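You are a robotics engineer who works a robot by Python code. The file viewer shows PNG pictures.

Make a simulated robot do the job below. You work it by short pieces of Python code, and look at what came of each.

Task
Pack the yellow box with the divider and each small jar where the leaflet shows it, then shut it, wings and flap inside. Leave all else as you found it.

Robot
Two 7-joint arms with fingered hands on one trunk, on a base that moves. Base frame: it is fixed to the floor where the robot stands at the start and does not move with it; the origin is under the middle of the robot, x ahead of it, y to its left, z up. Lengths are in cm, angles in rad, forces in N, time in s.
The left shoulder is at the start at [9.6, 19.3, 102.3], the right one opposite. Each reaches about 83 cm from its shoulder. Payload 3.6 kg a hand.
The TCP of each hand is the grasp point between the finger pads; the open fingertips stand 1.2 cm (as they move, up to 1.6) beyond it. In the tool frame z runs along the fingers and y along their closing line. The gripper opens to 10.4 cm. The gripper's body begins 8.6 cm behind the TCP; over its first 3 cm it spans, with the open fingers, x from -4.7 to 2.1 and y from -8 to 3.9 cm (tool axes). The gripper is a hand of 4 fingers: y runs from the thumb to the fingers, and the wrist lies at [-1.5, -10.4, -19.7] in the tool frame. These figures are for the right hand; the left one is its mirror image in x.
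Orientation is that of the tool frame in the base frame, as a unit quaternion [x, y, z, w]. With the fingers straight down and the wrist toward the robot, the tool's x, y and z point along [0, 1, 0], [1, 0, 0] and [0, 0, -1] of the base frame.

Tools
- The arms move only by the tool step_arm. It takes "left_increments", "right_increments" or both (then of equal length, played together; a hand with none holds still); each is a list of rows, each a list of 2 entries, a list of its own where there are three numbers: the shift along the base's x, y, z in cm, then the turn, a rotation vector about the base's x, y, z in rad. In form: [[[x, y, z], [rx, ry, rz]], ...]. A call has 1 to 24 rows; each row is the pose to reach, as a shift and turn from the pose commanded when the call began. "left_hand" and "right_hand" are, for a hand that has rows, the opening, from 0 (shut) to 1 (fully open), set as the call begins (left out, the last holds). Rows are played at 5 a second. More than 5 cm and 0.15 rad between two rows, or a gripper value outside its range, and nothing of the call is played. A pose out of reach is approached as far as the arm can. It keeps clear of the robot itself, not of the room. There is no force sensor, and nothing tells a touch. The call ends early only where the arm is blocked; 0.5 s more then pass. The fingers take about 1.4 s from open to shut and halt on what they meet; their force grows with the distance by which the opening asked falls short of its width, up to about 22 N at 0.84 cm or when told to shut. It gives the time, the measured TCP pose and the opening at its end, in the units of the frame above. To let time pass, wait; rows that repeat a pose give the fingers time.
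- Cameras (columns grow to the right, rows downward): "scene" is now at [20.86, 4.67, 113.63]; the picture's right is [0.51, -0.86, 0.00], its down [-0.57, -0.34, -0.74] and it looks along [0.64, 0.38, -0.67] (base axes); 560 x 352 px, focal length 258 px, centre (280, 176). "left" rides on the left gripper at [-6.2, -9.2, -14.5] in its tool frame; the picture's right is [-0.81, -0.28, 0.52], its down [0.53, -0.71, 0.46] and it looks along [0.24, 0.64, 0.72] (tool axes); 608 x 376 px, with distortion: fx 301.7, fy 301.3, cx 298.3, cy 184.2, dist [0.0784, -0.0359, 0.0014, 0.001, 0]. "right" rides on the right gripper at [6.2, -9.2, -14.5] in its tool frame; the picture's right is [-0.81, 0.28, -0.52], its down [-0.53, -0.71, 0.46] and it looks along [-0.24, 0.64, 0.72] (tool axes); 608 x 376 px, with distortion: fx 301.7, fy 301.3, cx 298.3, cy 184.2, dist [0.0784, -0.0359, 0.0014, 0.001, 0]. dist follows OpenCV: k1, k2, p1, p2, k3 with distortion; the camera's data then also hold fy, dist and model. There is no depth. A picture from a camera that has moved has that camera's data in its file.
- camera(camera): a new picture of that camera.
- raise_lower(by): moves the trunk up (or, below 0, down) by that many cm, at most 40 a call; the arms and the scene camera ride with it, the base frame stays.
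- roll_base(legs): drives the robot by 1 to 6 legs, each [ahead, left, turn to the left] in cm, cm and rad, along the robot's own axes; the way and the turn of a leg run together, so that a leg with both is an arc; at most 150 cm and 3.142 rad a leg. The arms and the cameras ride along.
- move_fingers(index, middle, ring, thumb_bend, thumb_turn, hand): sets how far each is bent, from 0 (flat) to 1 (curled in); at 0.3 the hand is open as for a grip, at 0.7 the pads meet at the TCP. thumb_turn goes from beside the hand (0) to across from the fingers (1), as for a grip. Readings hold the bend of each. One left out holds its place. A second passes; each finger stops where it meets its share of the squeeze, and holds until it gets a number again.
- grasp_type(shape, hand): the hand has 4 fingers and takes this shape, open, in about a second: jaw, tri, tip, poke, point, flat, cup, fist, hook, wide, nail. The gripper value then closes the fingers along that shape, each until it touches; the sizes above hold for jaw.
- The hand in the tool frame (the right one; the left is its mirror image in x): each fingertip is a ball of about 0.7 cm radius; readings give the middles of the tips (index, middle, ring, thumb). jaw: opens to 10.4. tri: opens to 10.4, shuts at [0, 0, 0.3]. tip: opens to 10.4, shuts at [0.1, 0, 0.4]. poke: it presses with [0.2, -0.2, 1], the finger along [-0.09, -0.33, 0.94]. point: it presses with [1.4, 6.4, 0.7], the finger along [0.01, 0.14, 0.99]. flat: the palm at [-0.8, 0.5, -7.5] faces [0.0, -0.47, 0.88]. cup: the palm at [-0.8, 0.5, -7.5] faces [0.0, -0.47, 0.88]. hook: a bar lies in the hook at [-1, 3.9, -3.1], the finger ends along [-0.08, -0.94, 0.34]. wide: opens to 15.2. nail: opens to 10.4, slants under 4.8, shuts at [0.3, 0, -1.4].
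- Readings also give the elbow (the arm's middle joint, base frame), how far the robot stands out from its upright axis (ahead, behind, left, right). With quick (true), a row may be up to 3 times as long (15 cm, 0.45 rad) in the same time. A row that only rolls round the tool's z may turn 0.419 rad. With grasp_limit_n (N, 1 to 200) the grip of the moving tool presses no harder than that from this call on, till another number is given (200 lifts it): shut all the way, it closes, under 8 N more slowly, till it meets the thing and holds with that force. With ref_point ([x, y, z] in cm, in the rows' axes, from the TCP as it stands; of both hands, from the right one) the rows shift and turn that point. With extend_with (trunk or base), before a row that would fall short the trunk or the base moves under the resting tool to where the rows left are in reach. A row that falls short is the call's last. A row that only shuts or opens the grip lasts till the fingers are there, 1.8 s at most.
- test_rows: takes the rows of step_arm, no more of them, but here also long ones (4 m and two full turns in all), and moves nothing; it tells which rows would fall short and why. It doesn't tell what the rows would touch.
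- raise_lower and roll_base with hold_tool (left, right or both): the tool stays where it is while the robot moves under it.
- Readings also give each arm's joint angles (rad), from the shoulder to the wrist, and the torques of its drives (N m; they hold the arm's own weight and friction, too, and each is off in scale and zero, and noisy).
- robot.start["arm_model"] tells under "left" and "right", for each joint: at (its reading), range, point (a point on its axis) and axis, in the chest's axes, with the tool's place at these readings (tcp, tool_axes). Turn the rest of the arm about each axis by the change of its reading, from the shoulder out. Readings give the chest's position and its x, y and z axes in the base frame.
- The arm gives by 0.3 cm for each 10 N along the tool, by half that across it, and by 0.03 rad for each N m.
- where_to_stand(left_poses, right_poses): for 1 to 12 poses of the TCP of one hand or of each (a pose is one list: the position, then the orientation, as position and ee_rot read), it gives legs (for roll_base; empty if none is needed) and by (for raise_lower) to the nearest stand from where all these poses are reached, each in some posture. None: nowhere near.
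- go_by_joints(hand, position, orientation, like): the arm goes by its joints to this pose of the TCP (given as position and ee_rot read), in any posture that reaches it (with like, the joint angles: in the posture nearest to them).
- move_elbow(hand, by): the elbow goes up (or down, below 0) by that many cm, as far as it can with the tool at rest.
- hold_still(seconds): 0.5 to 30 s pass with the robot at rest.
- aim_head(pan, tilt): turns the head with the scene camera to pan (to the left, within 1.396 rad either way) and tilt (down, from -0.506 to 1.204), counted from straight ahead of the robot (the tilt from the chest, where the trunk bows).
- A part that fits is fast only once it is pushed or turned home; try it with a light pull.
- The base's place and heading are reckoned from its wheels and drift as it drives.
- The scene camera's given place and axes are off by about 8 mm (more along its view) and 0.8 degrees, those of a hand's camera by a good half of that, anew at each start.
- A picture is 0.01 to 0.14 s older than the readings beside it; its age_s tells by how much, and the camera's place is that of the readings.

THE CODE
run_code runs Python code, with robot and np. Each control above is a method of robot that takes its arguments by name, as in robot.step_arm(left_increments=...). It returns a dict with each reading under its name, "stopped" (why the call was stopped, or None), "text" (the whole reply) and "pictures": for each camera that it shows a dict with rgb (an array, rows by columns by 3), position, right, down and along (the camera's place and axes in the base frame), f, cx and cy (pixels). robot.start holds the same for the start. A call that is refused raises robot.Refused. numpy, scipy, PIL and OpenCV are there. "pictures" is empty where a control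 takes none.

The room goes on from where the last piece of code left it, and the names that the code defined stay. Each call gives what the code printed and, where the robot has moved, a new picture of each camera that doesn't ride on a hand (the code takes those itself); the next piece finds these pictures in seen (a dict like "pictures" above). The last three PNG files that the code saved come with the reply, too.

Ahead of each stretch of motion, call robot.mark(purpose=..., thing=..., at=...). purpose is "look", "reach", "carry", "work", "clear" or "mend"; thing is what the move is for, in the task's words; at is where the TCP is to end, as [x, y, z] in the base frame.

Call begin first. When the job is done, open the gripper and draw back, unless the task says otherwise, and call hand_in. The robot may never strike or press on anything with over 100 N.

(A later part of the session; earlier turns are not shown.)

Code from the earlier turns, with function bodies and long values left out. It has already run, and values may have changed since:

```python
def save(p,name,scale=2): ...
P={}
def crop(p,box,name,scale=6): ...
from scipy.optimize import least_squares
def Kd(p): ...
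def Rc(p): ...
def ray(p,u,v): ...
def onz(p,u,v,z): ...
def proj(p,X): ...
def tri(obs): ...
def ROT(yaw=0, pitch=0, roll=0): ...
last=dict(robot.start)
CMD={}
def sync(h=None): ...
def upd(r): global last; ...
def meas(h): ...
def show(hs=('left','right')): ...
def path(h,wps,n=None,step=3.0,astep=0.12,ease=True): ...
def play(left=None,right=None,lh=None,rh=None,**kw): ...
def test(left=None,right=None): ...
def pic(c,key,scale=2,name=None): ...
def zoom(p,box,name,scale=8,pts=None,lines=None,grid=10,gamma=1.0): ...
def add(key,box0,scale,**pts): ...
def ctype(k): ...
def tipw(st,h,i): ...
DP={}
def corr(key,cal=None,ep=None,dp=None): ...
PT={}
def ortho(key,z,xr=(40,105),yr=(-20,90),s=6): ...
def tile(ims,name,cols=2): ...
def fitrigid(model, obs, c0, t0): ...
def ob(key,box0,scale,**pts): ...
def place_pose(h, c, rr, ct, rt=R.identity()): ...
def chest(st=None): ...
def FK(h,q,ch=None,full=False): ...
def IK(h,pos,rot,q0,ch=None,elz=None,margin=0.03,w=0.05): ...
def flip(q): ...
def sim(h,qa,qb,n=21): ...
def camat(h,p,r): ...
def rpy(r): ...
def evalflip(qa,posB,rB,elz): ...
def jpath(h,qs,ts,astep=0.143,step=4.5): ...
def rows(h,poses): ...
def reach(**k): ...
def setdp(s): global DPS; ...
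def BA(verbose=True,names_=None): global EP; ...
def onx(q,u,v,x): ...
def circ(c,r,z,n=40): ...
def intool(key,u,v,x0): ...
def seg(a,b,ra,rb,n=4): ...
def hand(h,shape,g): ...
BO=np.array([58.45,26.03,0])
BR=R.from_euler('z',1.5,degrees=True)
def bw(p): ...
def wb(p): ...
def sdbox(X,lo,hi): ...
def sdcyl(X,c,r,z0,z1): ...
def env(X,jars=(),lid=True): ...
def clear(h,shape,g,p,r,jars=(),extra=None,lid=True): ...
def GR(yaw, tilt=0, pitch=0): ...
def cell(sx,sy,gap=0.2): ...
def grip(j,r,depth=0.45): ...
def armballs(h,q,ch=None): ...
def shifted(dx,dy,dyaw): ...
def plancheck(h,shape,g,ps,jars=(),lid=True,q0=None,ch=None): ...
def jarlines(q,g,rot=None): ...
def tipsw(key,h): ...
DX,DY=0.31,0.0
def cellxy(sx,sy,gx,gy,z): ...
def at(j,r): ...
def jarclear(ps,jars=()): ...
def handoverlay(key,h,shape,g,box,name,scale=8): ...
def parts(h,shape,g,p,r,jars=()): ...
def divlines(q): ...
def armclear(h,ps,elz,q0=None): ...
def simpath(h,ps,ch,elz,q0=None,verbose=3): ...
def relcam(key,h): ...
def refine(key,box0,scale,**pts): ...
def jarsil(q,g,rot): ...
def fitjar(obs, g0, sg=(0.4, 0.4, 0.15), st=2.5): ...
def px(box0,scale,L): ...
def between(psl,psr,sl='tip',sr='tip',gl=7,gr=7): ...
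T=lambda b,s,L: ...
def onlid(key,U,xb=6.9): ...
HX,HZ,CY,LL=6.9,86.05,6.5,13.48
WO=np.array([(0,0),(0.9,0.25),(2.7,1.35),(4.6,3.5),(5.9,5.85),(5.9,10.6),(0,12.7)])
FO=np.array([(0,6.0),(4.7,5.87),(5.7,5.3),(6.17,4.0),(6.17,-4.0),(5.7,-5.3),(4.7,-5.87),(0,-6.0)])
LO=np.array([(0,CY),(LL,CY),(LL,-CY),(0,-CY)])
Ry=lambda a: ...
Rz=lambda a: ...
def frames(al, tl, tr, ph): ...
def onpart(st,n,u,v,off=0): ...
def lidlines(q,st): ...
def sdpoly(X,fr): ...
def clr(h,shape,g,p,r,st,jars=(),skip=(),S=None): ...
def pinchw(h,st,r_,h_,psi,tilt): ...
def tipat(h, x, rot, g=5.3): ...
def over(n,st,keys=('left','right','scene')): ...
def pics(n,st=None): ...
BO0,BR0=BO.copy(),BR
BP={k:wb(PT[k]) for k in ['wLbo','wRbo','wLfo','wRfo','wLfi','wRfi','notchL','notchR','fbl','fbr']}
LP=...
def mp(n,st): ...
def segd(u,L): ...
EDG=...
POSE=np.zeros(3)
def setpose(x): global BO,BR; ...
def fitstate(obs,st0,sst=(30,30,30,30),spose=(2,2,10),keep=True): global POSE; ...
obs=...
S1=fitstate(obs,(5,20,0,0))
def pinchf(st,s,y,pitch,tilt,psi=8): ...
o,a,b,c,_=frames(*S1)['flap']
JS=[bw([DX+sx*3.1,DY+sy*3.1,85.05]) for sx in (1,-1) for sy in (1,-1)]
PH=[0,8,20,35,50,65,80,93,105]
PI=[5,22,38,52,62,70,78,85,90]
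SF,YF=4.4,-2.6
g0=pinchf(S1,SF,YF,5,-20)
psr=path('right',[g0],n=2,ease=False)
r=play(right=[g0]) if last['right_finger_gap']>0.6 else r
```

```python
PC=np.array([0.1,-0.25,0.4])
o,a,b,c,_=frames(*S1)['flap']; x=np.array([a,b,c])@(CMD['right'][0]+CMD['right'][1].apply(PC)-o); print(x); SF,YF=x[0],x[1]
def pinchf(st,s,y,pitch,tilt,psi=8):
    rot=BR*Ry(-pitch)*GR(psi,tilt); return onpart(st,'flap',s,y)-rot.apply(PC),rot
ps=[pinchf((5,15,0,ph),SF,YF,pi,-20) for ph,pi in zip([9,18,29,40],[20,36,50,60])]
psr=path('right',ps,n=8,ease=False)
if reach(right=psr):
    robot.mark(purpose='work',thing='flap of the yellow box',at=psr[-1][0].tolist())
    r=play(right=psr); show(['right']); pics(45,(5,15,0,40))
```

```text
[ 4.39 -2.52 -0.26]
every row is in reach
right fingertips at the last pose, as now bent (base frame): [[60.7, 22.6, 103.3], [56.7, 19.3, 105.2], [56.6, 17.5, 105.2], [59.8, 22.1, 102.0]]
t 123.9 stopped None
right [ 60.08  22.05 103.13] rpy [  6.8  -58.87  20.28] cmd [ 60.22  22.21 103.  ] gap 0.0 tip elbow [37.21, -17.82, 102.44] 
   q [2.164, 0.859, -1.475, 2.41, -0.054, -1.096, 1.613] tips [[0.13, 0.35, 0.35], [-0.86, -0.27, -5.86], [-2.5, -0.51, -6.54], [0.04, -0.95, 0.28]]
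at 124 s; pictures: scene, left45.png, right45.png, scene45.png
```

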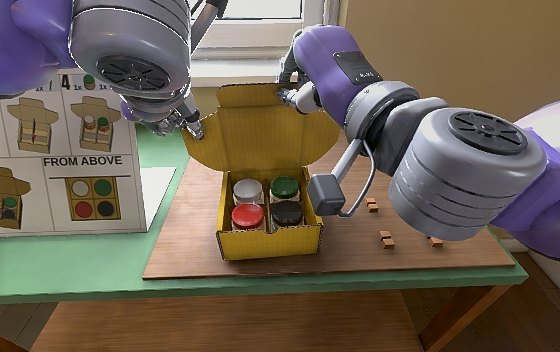

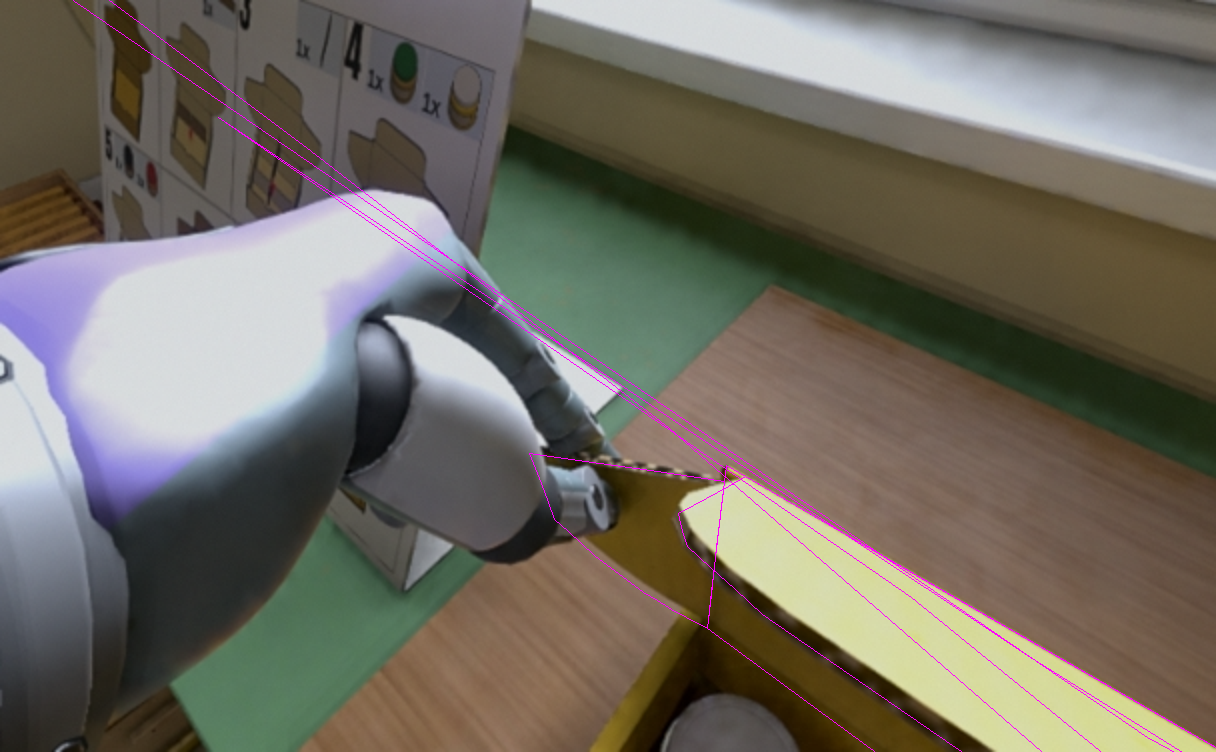

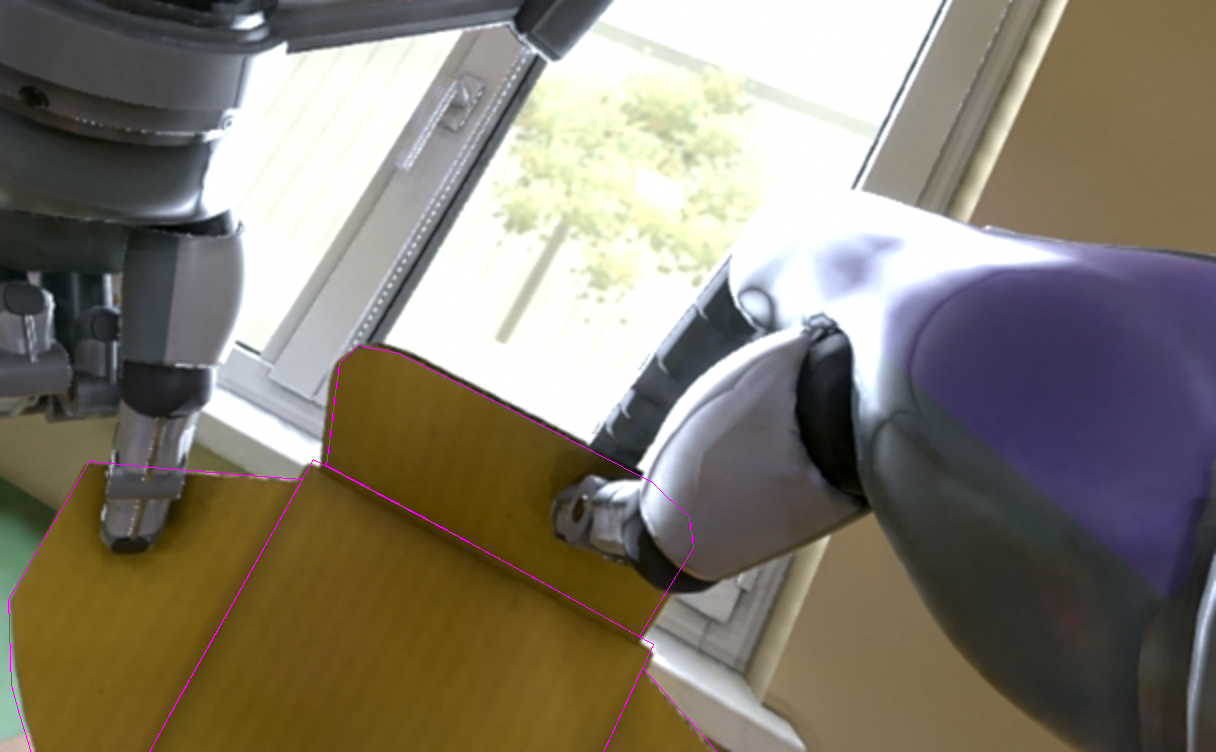

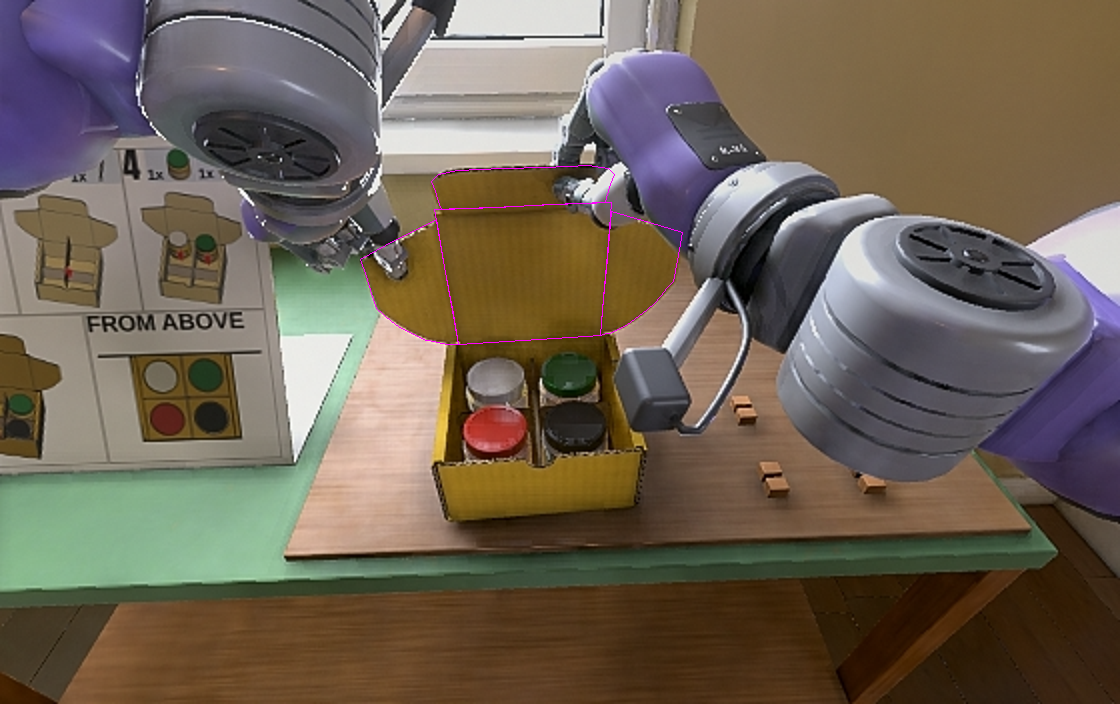

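```python
PH=[53,66,80,93,105]; PI=[67,74,81,87,92]
ps=[pinchf((5,15,0,ph),SF,YF,pi,-20) for ph,pi in zip(PH,PI)]
psr=path('right',ps,n=7,ease=False)
print([clr('right','tip',0.3,p,r,(5,15,0,ph),JS,skip=[('flap',range(58))])[0] for ph,(p,r) in zip(PH,ps)])
print(ps[-1][0]+ps[-1][1].apply([-1.5,-10.4,-19.7]), last['stands out'], last['chest position'])
if reach(right=psr):
    robot.mark(purpose='work',thing='flap of the yellow box',at=psr[-1][0].tolist())
    r=play(right=psr); show(['right']); pics(46,(5,15,0,105))
```

```text
[(3.47, 'lid', 34), (3.53, 'lid', 34), (3.57, 'lid', 0), (3.45, 'lid', 0), (3.31, 'lid', 0)]
[42.2  11.14 88.46] [58.1, 29.1, 42.6, 47.4] [13.04, 23.2, 104.14]
every row is in reach
right fingertips at the last pose, as now bent (base frame): [[59.2, 22.4, 98.7], [53.9, 18.7, 98.3], [54.0, 17.0, 98.3], [59.2, 22.1, 97.4]]
t 125.6 stopped None
right [58.78 22.04 98.51] rpy [-87.07 -81.63 111.85] cmd [59.   22.11 98.25] gap 0.0 tip elbow [35.87, -16.81, 92.76] 
   q [1.77, 0.82, -1.616, 2.232, -1.25, -1.115, 1.908] tips [[0.13, 0.35, 0.35], [-0.86, -0.27, -5.86], [-2.53, -0.35, -6.62], [0.0, -0.69, 0.22]]
at 126 s; pictures: scene, left46.png, right46.png, scene46.png
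```

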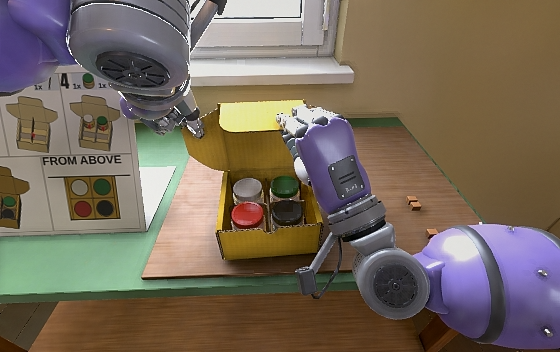

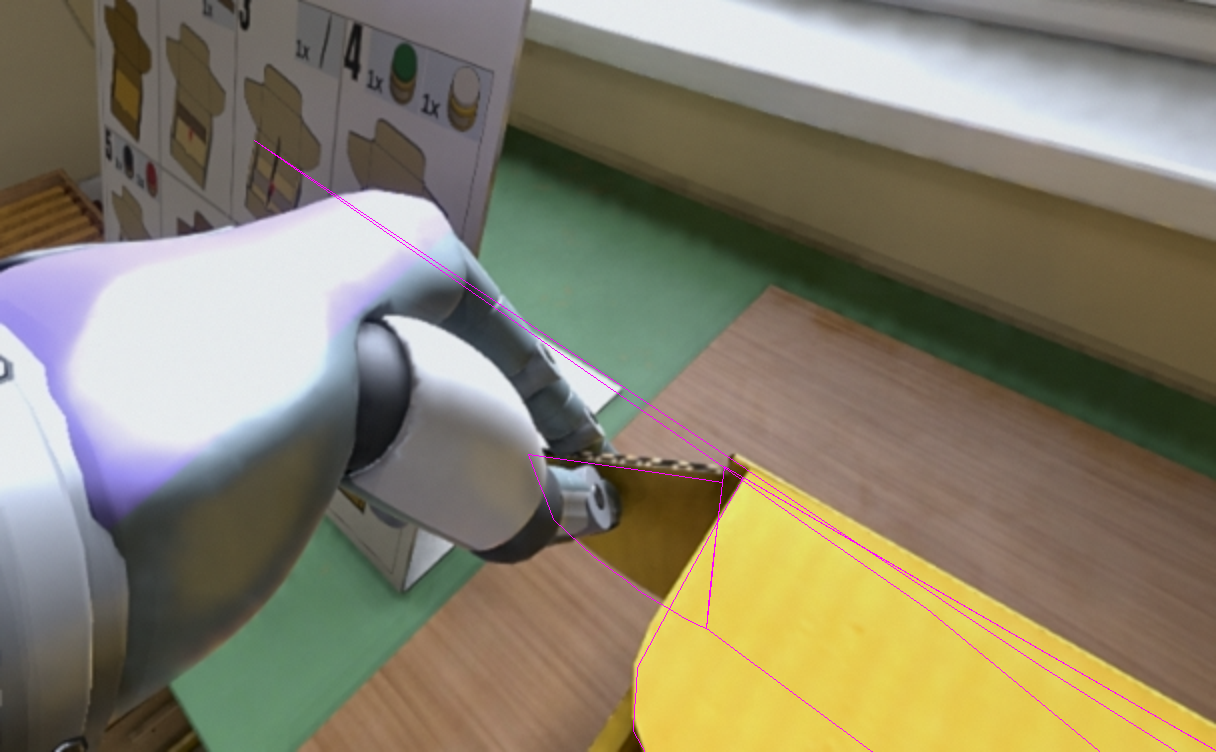

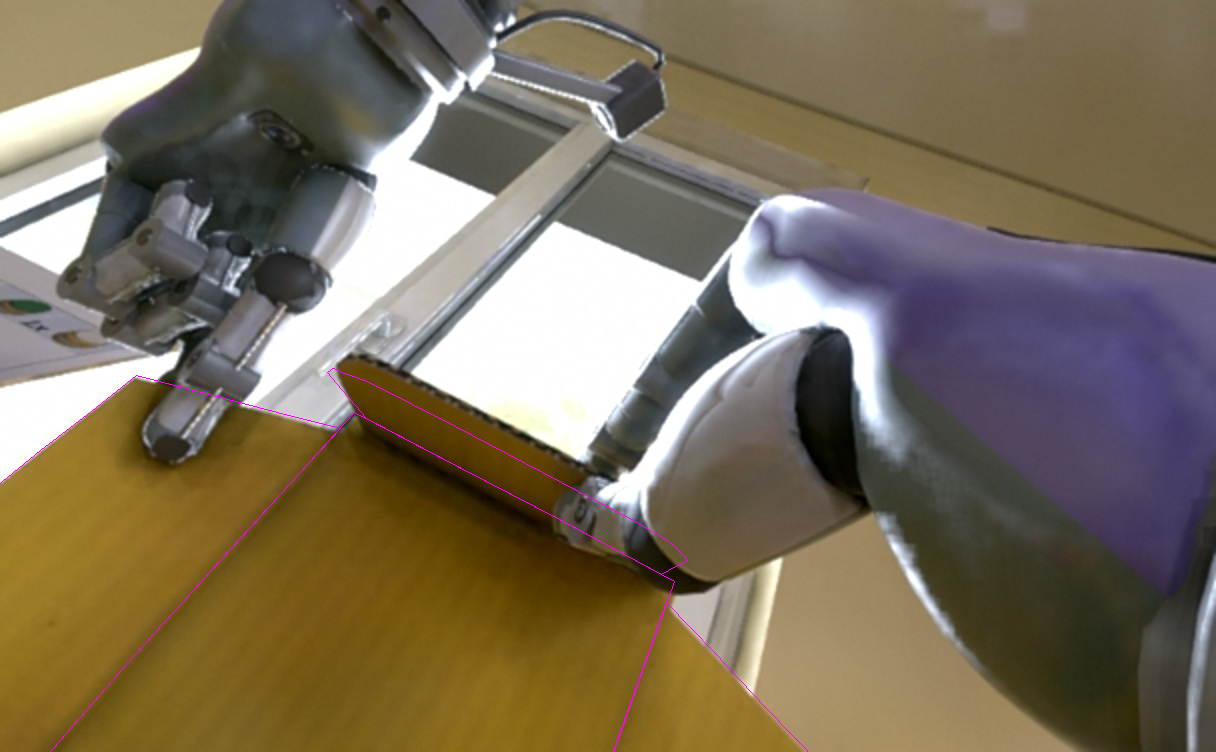

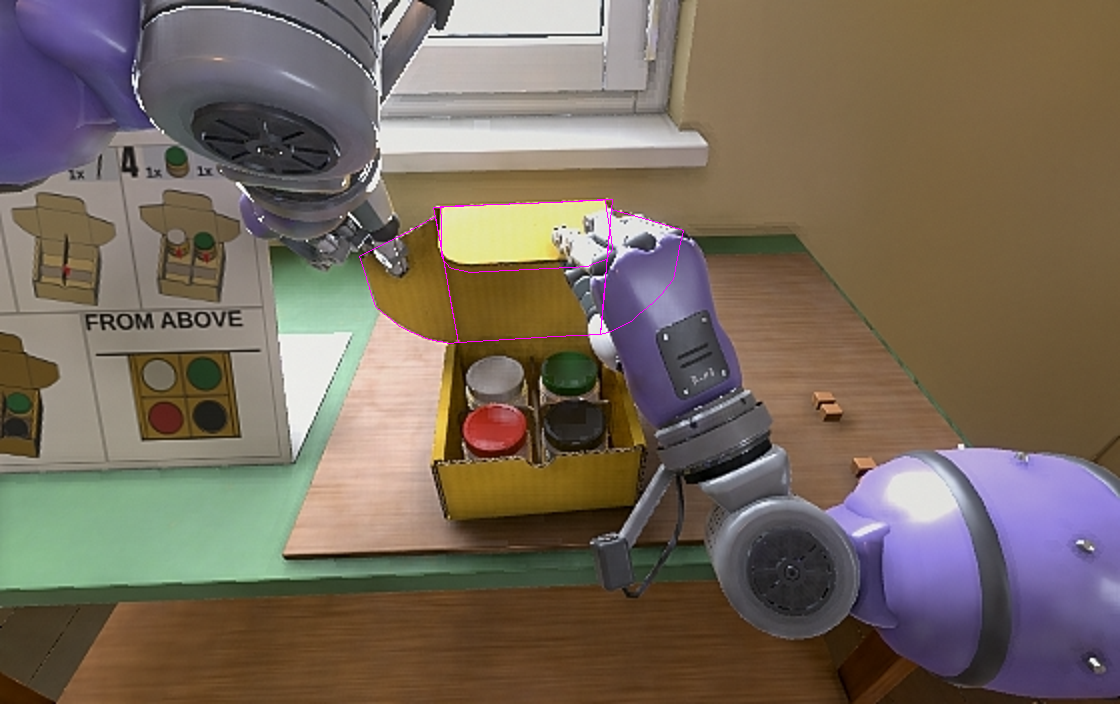

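```python
obs=[('scene46',(0,0),2,dict(wLfo=(431.5,465),fbl=(448.5,520),wLbo=(447,343),lidTL=(435,207),lidTR=(611,199),wingL=(362,259),wingLk=(376,309),flapT=[(480,263),(540,261)])),
('right46',(0,0),2,dict(wingL=(137,378),rootL=(337,429),flapT=[(400,378),(500,428),(570,462)])),
('left46',(0,0),2,dict(lidTL=(733,457),rootL=(727,470),wLT=[(620,461),(690,467)]))]
S2=fitstate(obs,(5,15,0,100),spose=(.1,.1,.5))
def hand2(h,gi,gt):
    A=hand(h,'tip',gi); B=hand(h,'tip',gt); A[34:44]=B[34:44]; return A
print(hand('left','tip',0.3)[[0,11,12,33,34,43,44]])
tips=np.array(last['left_fingertips']); PCL=(tips[0]+tips[3])/2; print(PCL)
o,a,b,c,_=frames(*S2)['wL']; x=np.array([a,b,c])@(CMD['left'][0]+CMD['left'][1].apply(PCL)-o); print(x); RL_,HL_=x[:2]
def wingpose(h,st,r_,h_,psi,tilt,pt,off=0,pitch=0):
    rot=BR*Ry(-pitch)*GR(psi,tilt); return onpart(st,'wL' if h=='left' else 'wR',r_,h_,off)-rot.apply(pt),rot
for th,psi in [(30,48),(45,42),(55,35),(62,32),(70,32)]:
    st=(S2[0],th,0,S2[3]); p,r=wingpose('left',st,RL_,HL_,psi,30,PCL)
    print(th,psi,clr('left','tip',0.3,p,r,st,skip=[('wL',[0,1,2,34,35])]),clr('left','tip',0.3,p,r,st,skip=[('wL',[0,1,2])],S=hand2('left',0.3,7))[:2]); between([(p,r)],[CMD['right']],gl=4,gr=0.3)
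for th,psi in [(62,30),(75,22),(85,15),(96,10),(110,5)]:
    st=(S2[0],th,0,S2[3]); p,r=wingpose('left',st,RL_,HL_,psi,32,[-0.1,0.6,0.45],0.8)
    print(th,psi,clr('left','tip',0.3,p,r,st,skip=[('wL',[0])],S=hand2('left',0.0,7)))
```

```text
pose [-0.86 -1.3   3.12] state [ 4.2 17.6 -0.  99.4]
{}
[[-0.1   0.83  0.4   0.72]
 [-1.3   2.7  -7.8   1.1 ]
 [ 1.   -0.6  -5.8   0.72]
 [ 3.3   2.7  -7.8   1.1 ]
 [-0.   -0.83  0.3   0.78]
 [-0.3  -3.03 -7.5   1.7 ]
 [-0.7   2.5  -8.3   1.4 ]]
[ 0.13 -0.11  0.33]
[3.8  9.66 0.02]
30 48 [(0.46, 'wL', 3), (2.24, 'flap', 38), (2.61, 'lid', 34)] [(0.46, 'wL', 3), (0.66, 'flap', 38)]
hand to hand 8.64 row 0
45 42 [(0.51, 'wL', 36), (1.92, 'flap', 38), (2.77, 'lid', 0)] [(0.67, 'wL', 3), (0.85, 'flap', 36)]
hand to hand 8.44 row 0
55 35 [(0.28, 'wL', 36), (1.77, 'flap', 36), (2.49, 'lid', 0)] [(0.69, 'wL', 3), (1.19, 'flap', 36)]
hand to hand 8.43 row 0
62 32 [(0.13, 'wL', 36), (1.52, 'flap', 36), (2.34, 'lid', 0)] [(0.63, 'wL', 3), (1.31, 'flap', 36)]
hand to hand 8.23 row 0
70 32 [(0.02, 'wL', 36), (1.14, 'flap', 36), (2.23, 'lid', 0)] [(0.55, 'wL', 3), (1.26, 'flap', 36)]
hand to hand 7.78 row 0
62 30 [(0.44, 'wL', 1), (2.09, 'flap', 35), (3.01, 'lid', 0)]
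75 22 [(0.44, 'wL', 1), (2.52, 'flap', 35), (2.98, 'lid', 0)]
85 15 [(0.38, 'wL', 1), (2.17, 'flap', 2), (2.64, 'lid', 5)]
96 10 [(0.29, 'wL', 1), (1.47, 'flap', 4), (2.0, 'lid', 6)]
110 5 [(0.13, 'wL', 1), (0.55, 'flap', 5), (1.13, 'lid', 6)]
at 126 s; pictures: none, as the robot has not moved
```

```python
ps=[wingpose('left',(S2[0],th,0,0),RL_,HL_,psi,30,PCL) for th,psi in [(28,54),(40,51),(52,47),(62,43)]]
psl=path('left',ps,n=6)
if reach(left=psl):
    robot.mark(purpose='work',thing='left wing of the yellow box',at=psl[-1][0].tolist())
    r=play(left=psl); show(['left']); pics(47,(S2[0],62,0,S2[3]))
```

```text
every row is in reach
left fingertips at the last pose, as now bent (base frame): [[60.3, 33.4, 95.5], [57.0, 35.6, 100.4], [55.4, 36.7, 100.2], [59.2, 32.9, 95.5]]
t 127.3 stopped None
left [59.72 33.56 95.71] rpy [-29.76  -0.11  48.06] cmd [59.78 33.33 95.79] gap 0.03 tip elbow [36.56, 60.56, 116.42] 
   q [-0.337, 2.435, 1.246, 2.197, 1.173, -1.489, 2.506] tips [[-0.51, 0.58, 0.47], [0.73, -0.15, -5.83], [2.59, -0.41, -6.61], [-0.51, -0.82, 0.28]]
at 127 s; pictures: scene, left47.png, right47.png, scene47.png
```

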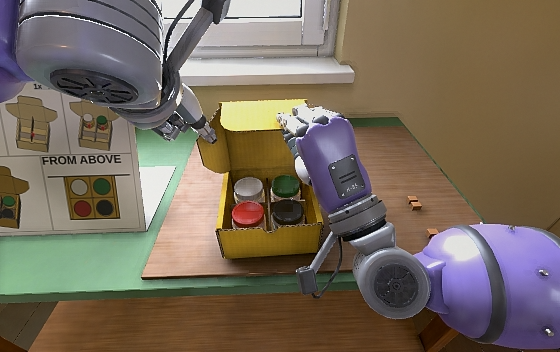

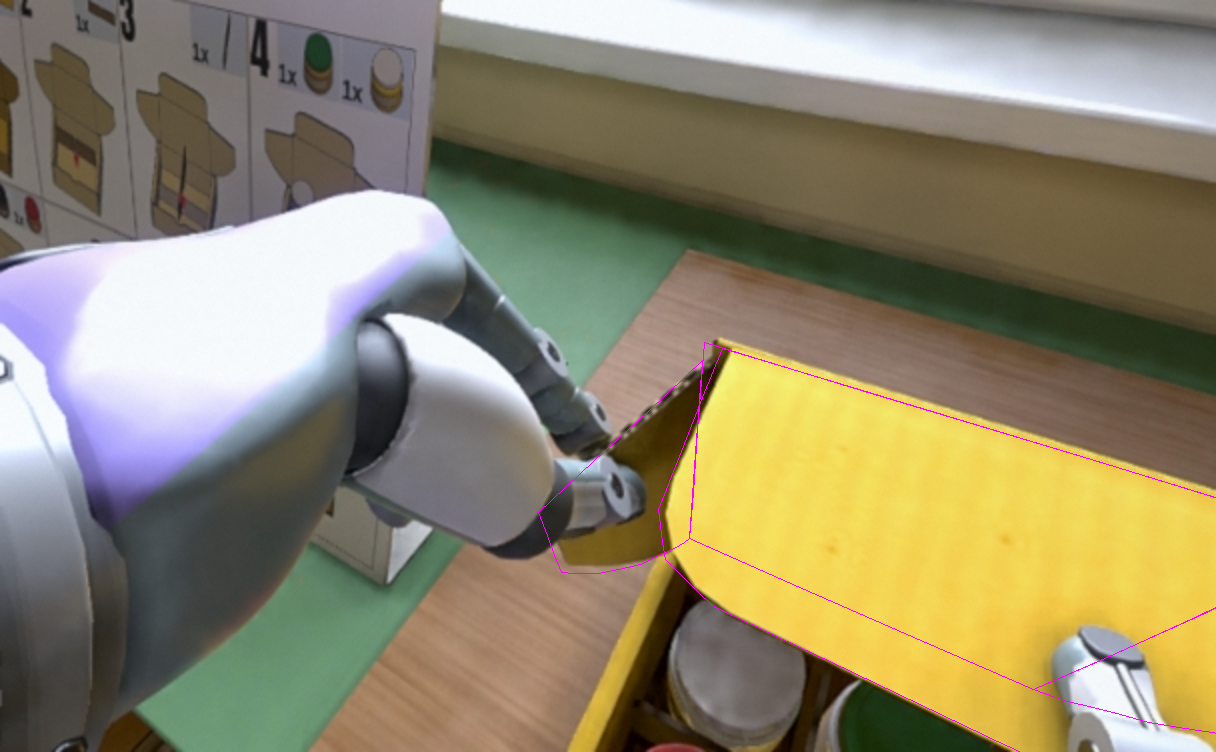

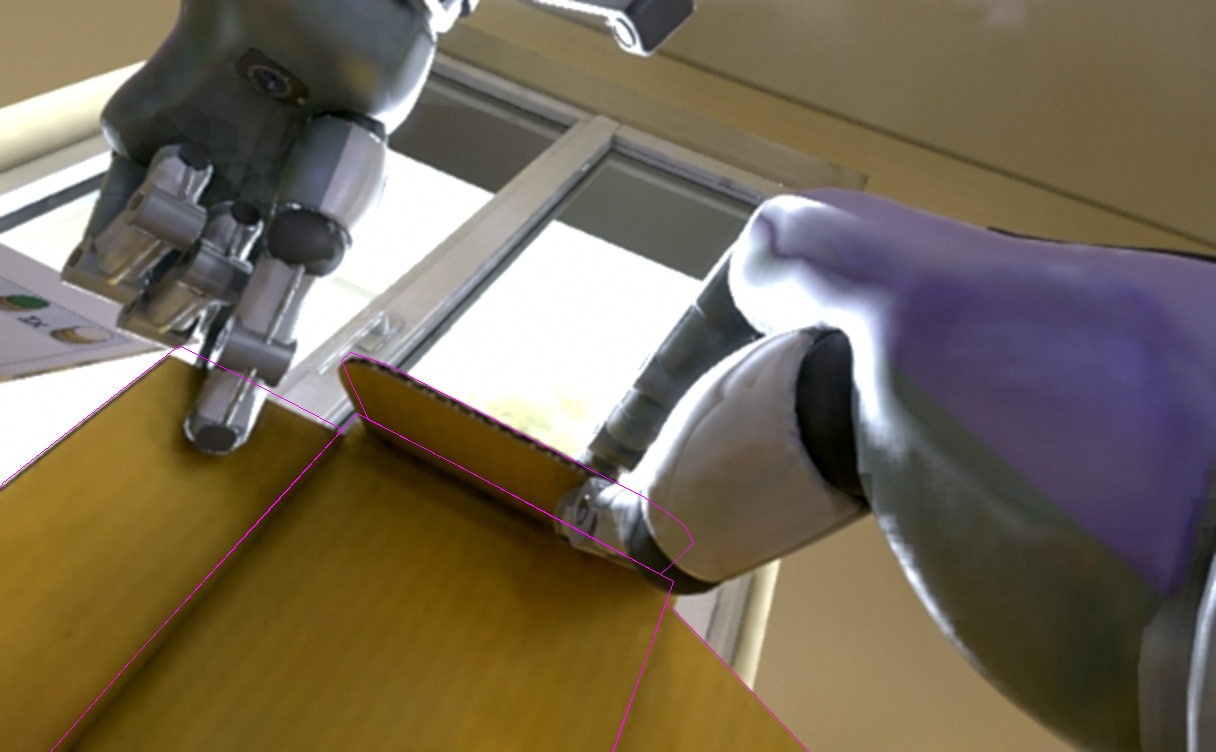

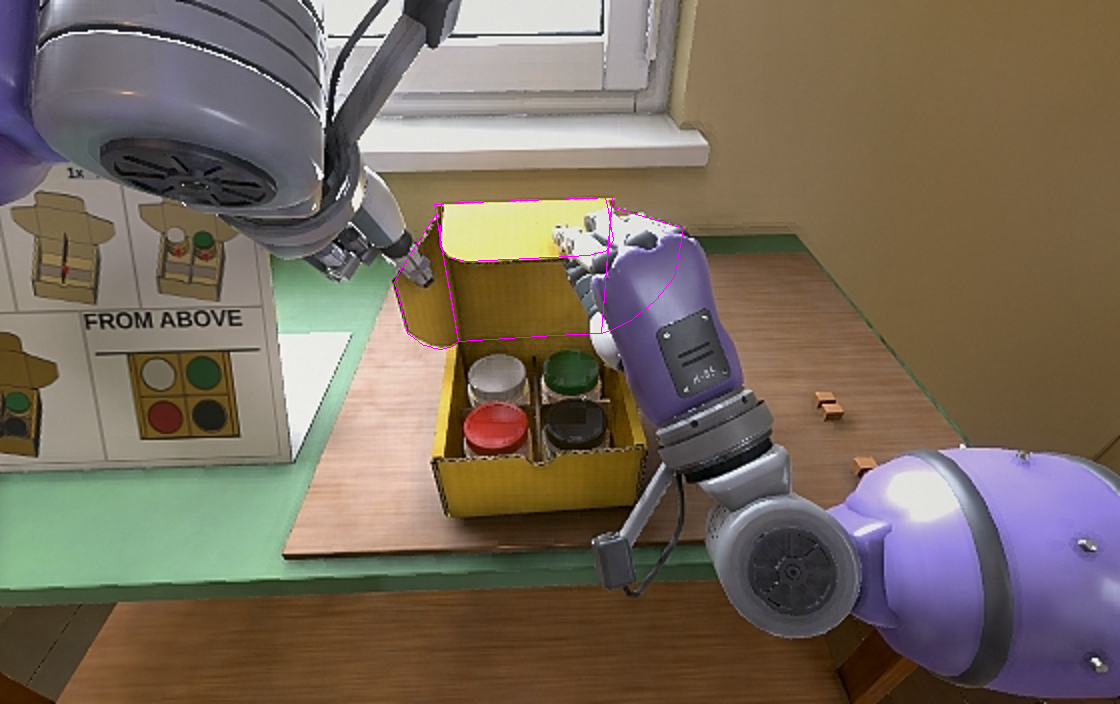

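```python
robot.mark(purpose='work',thing='left wing of the yellow box',at=wingpose('left',(S2[0],96,0,0),4.0,9.6,12,32,[-0.1,0.6,0.45],0.8)[0].tolist())
r=upd(robot.move_fingers(hand='left',thumb_bend=0.45)); show(['left']); print(last['left_bend'])
pics(48,(S2[0],62,0,S2[3]))
o,a,b,c,_=frames(S2[0],62,0,0)['wL']; print([(np.array([a,b,c])@(t-o)).round(2) for t in tipsw('left48','left')])
```

```text
t 128.6 stopped None
left [59.73 33.38 95.84] rpy [-29.98  -0.23  47.93] cmd [59.78 33.33 95.79] gap 3.38 fingers elbow [36.56, 60.56, 116.42] 
   q [-0.337, 2.435, 1.248, 2.197, 1.173, -1.487, 2.506] tips [[-0.47, 0.86, 0.57], [0.73, -0.15, -5.83], [2.59, -0.41, -6.61], [-0.13, -4.01, 0.33]]
[0.65, 1.0, 1.0, 0.49, 0.99]
[array([2.95, 9.73, 0.74]), array([ 4.89, 10.03, -3.74])]
at 129 s; pictures: scene, left48.png, right48.png, scene48.png
```

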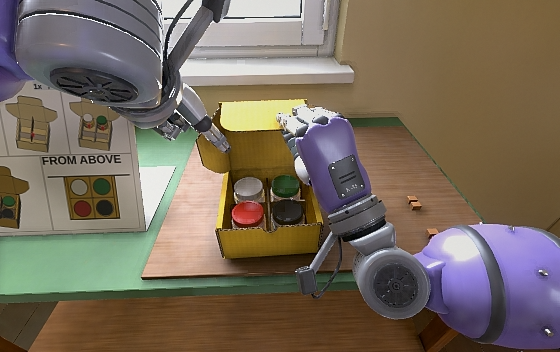

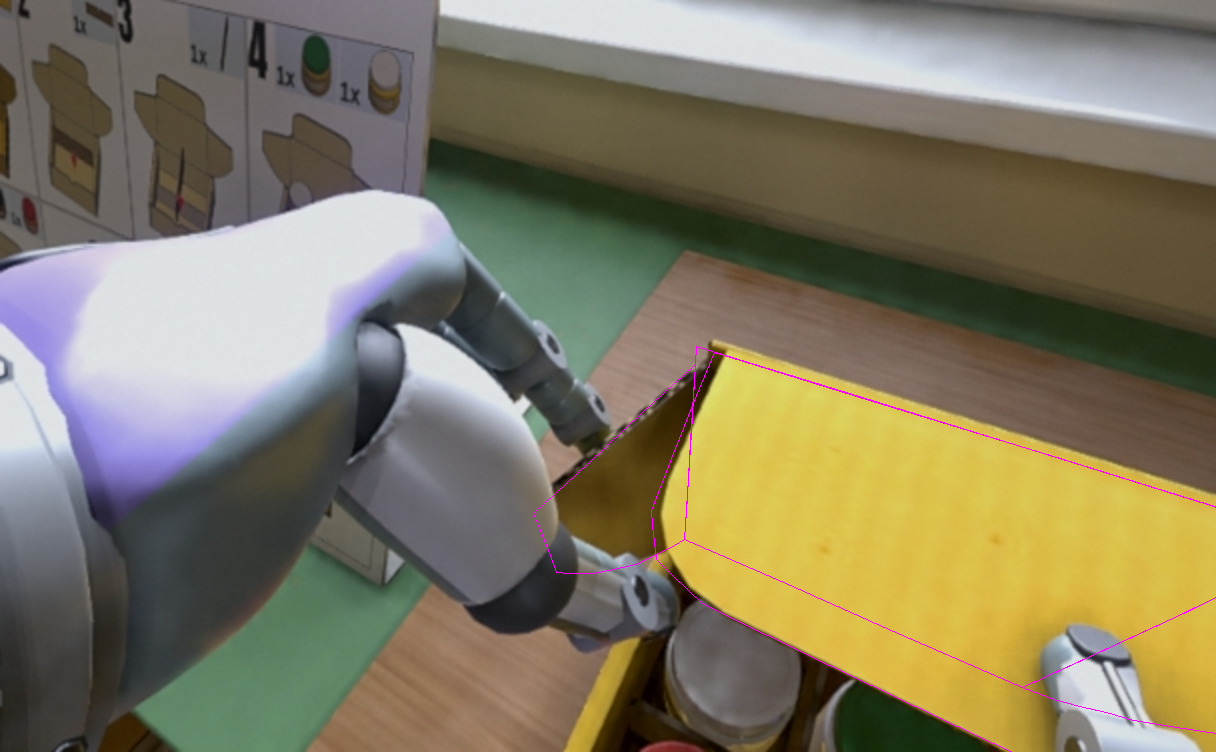

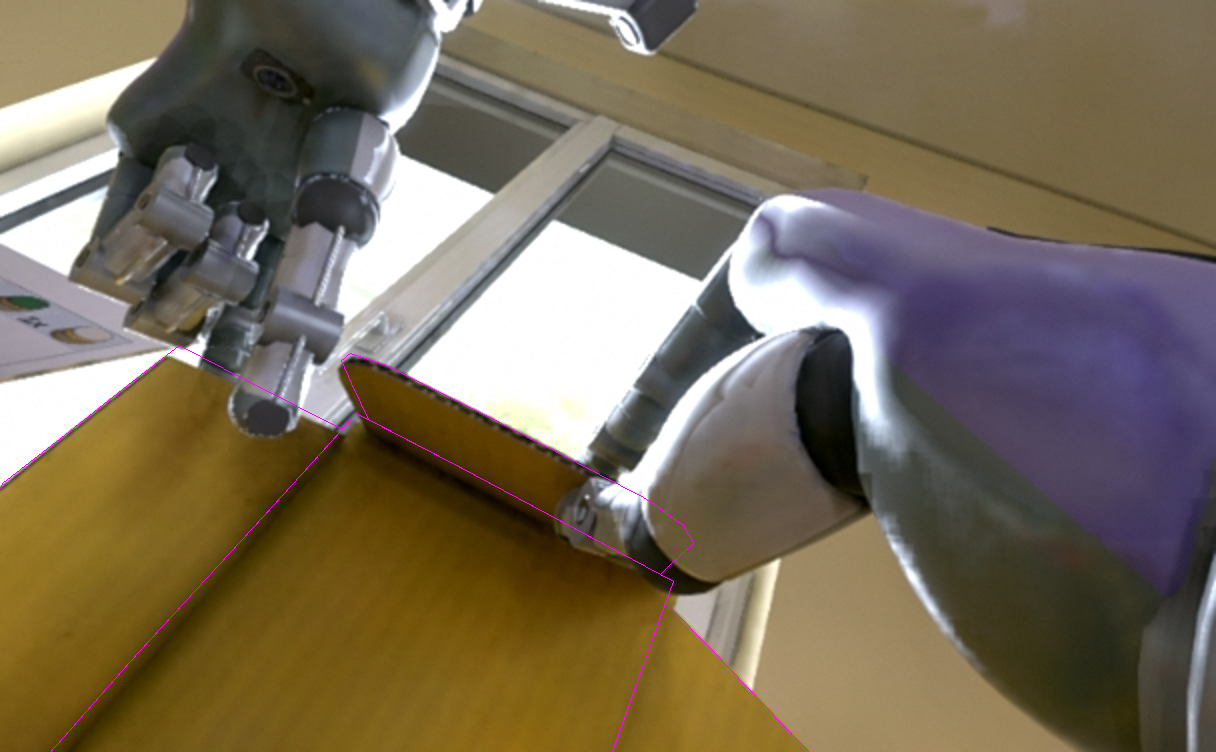

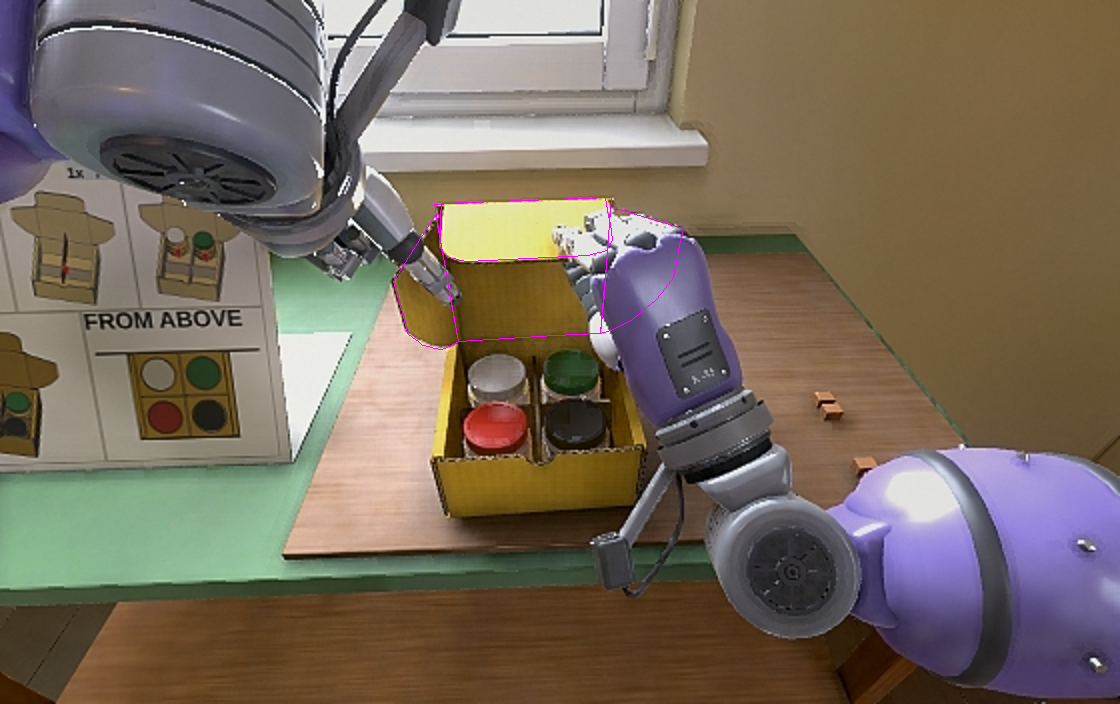

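```python
PIL_=np.array(last['left_fingertips'][0]); 
o,a,b,c,_=frames(S2[0],61,0,0)['wL']; x=np.array([a,b,c])@(CMD['left'][0]+CMD['left'][1].apply(PIL_)-o); print(x)
L=[(70,3.15,33),(80,3.35,23),(89,3.5,16),(96,3.6,12)]
ps=[wingpose('left',(S2[0],th,0,0),r_,x[1],psi,30,PIL_,0.78) for th,r_,psi in L]
for (th,_,_),(p,r) in zip(L,ps): print(th,clr('left','tip',0.3,p,r,(S2[0],th,0,S2[3]),skip=[('wL',[0,1])],S=hand2('left',0.3,6.6)))
psl=path('left',ps,n=6)
if reach(left=psl):
    r=play(left=psl); show(['left']); pics(49,(S2[0],96,0,S2[3]))
```

```text
[2.89 9.67 0.66]
70 [(0.95, 'wL', 2), (1.61, 'flap', 36), (2.76, 'lid', 0)]
80 [(1.04, 'wL', 2), (2.38, 'flap', 35), (2.87, 'lid', 1)]
89 [(1.0, 'wL', 2), (2.2, 'flap', 4), (2.61, 'lid', 5)]
96 [(0.91, 'wL', 2), (1.75, 'flap', 4), (2.24, 'lid', 6)]
every row is in reach
left fingertips at the last pose, as now bent (base frame): [[59.6, 31.7, 95.4], [57.3, 35.6, 100.3], [56.6, 37.4, 100.1], [54.8, 30.8, 95.5]]
t 130.2 stopped None
left [58.52 32.19 95.74] rpy [-29.73  -0.61  16.73] cmd [58.54 32.23 95.68] gap 3.38 fingers elbow [32.8, 65.91, 113.28] 
   q [-0.372, 2.204, 1.258, 2.222, 1.192, -1.07, 1.908] tips [[-0.56, 0.77, 0.64], [0.73, -0.15, -5.83], [2.59, -0.41, -6.61], [-0.13, -4.01, 0.33]]
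at 130 s; pictures: scene, left49.png, right49.png, scene49.png
```

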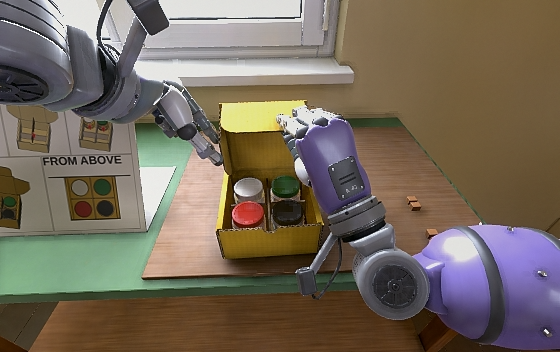

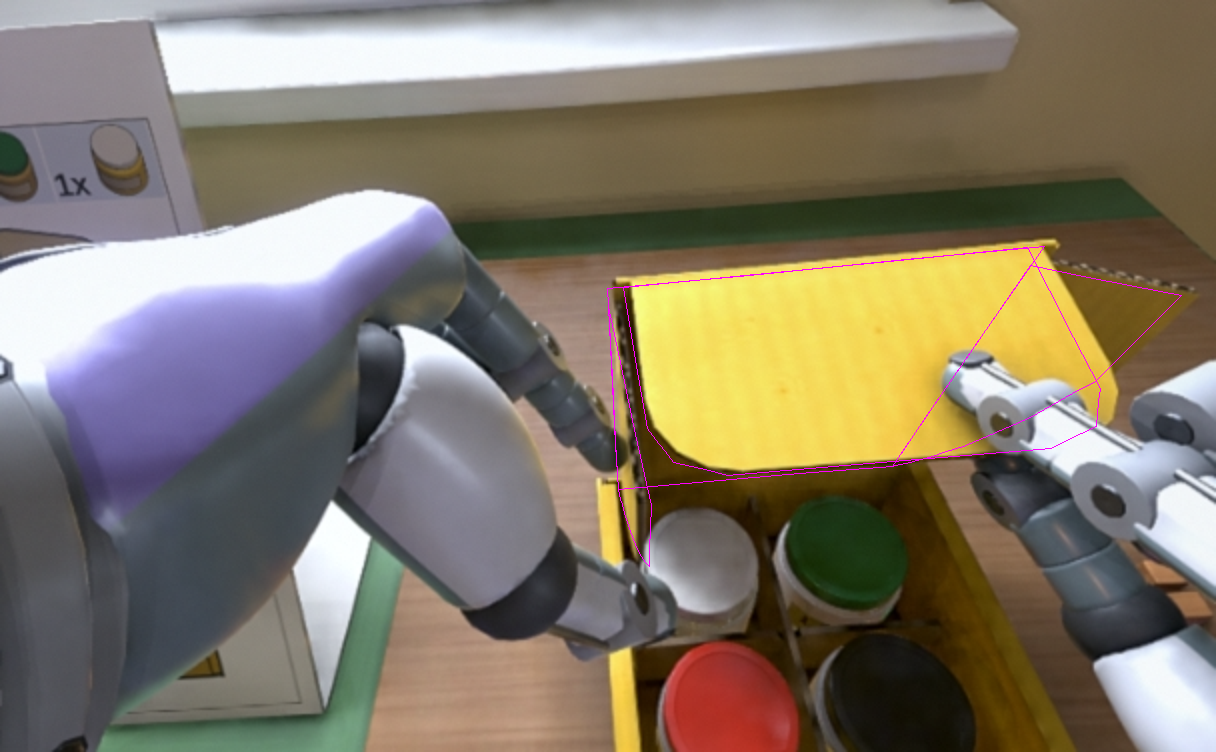

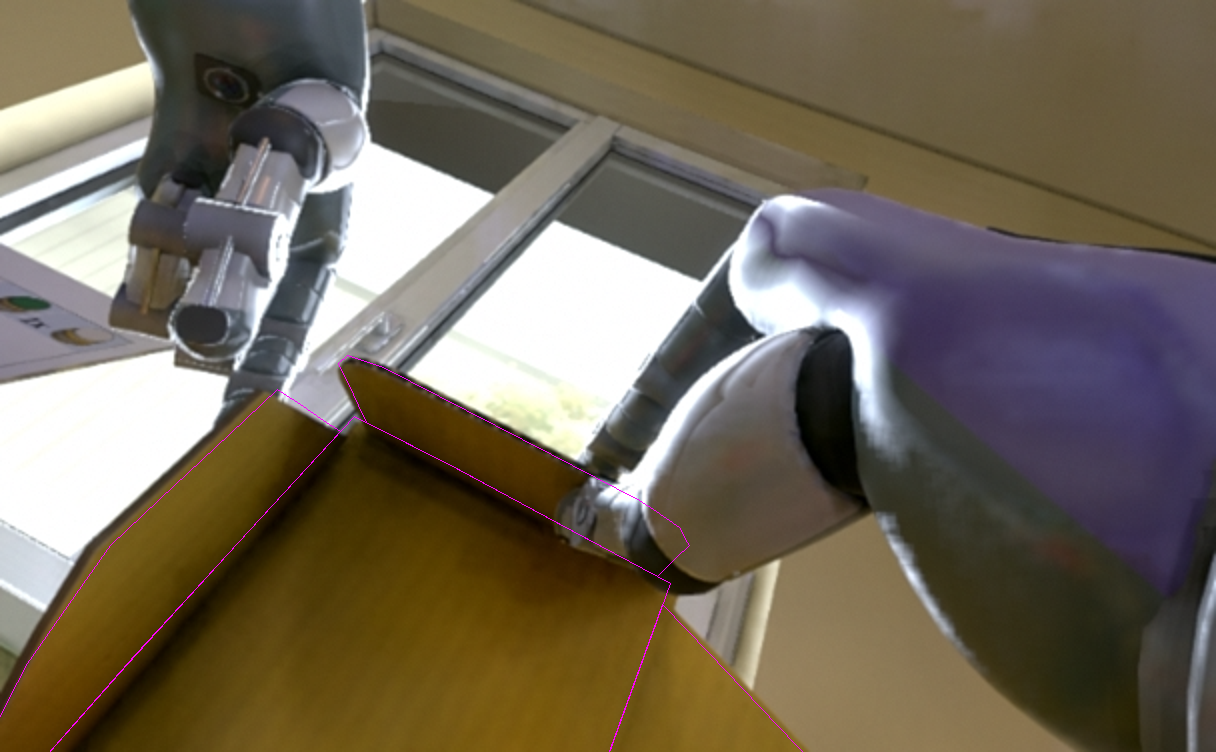

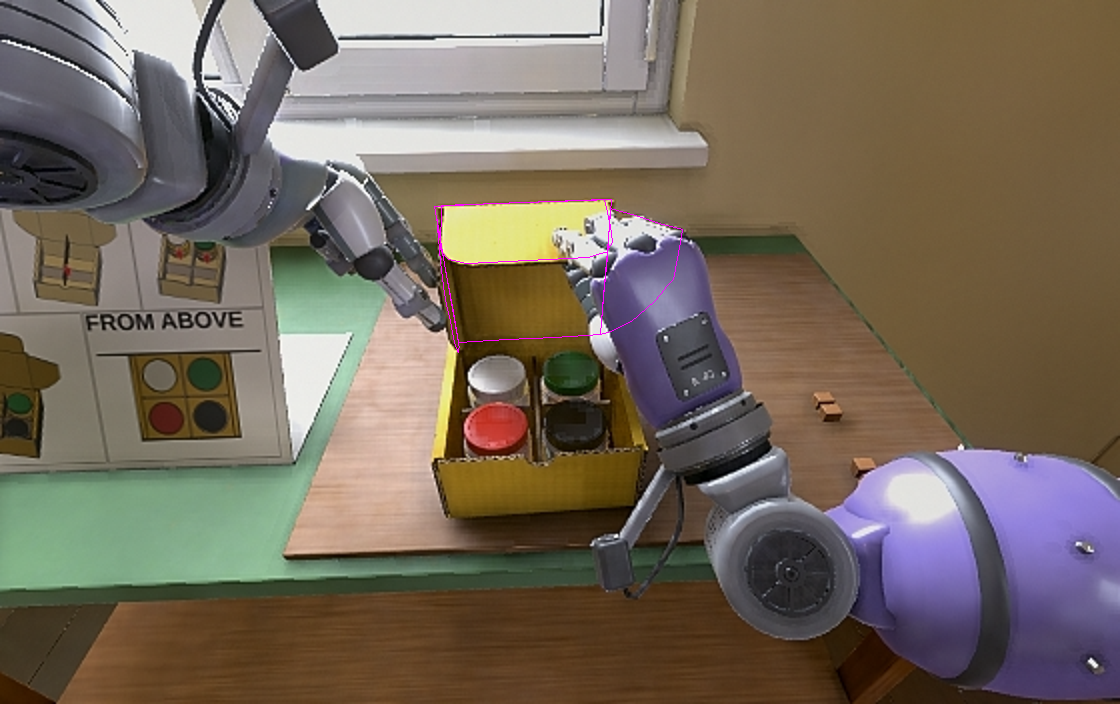

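```python
robot.mark(purpose='clear',thing='flap of the yellow box',at=(CMD['right'][0]+[-2.5,-1,1.5]).tolist())
p0,r0=CMD['right']
ps=[(p0+[-0.05,0,0.2],r0),(p0+[-0.2,-0.05,0.5],r0),(p0+[-0.6,-0.2,0.8],r0),(p0+[-1.4,-0.6,1.1],r0),(p0+[-2.4,-1.1,1.4],r0)]
r=play(right=ps,rh=0.5); show(['right']); pics(50)
zoom(P['scene50'],(170,50,350,270),'scene50.png',6,grid=0)
```

```text
t 131.7 stopped None
right [56.44 21.06 99.69] rpy [-83.6  -81.64 108.21] cmd [56.6  21.01 99.65] gap 5.24 tip elbow [34.77, -18.19, 93.7] 
   q [1.777, 0.88, -1.627, 2.344, -1.218, -1.136, 1.85] tips [[0.1, 3.65, 0.26], [-0.93, -0.41, -4.93], [-2.45, -0.66, -5.57], [0.07, -3.37, 0.28]]
at 132 s; pictures: scene, left50.png, right50.png, scene50.png
```

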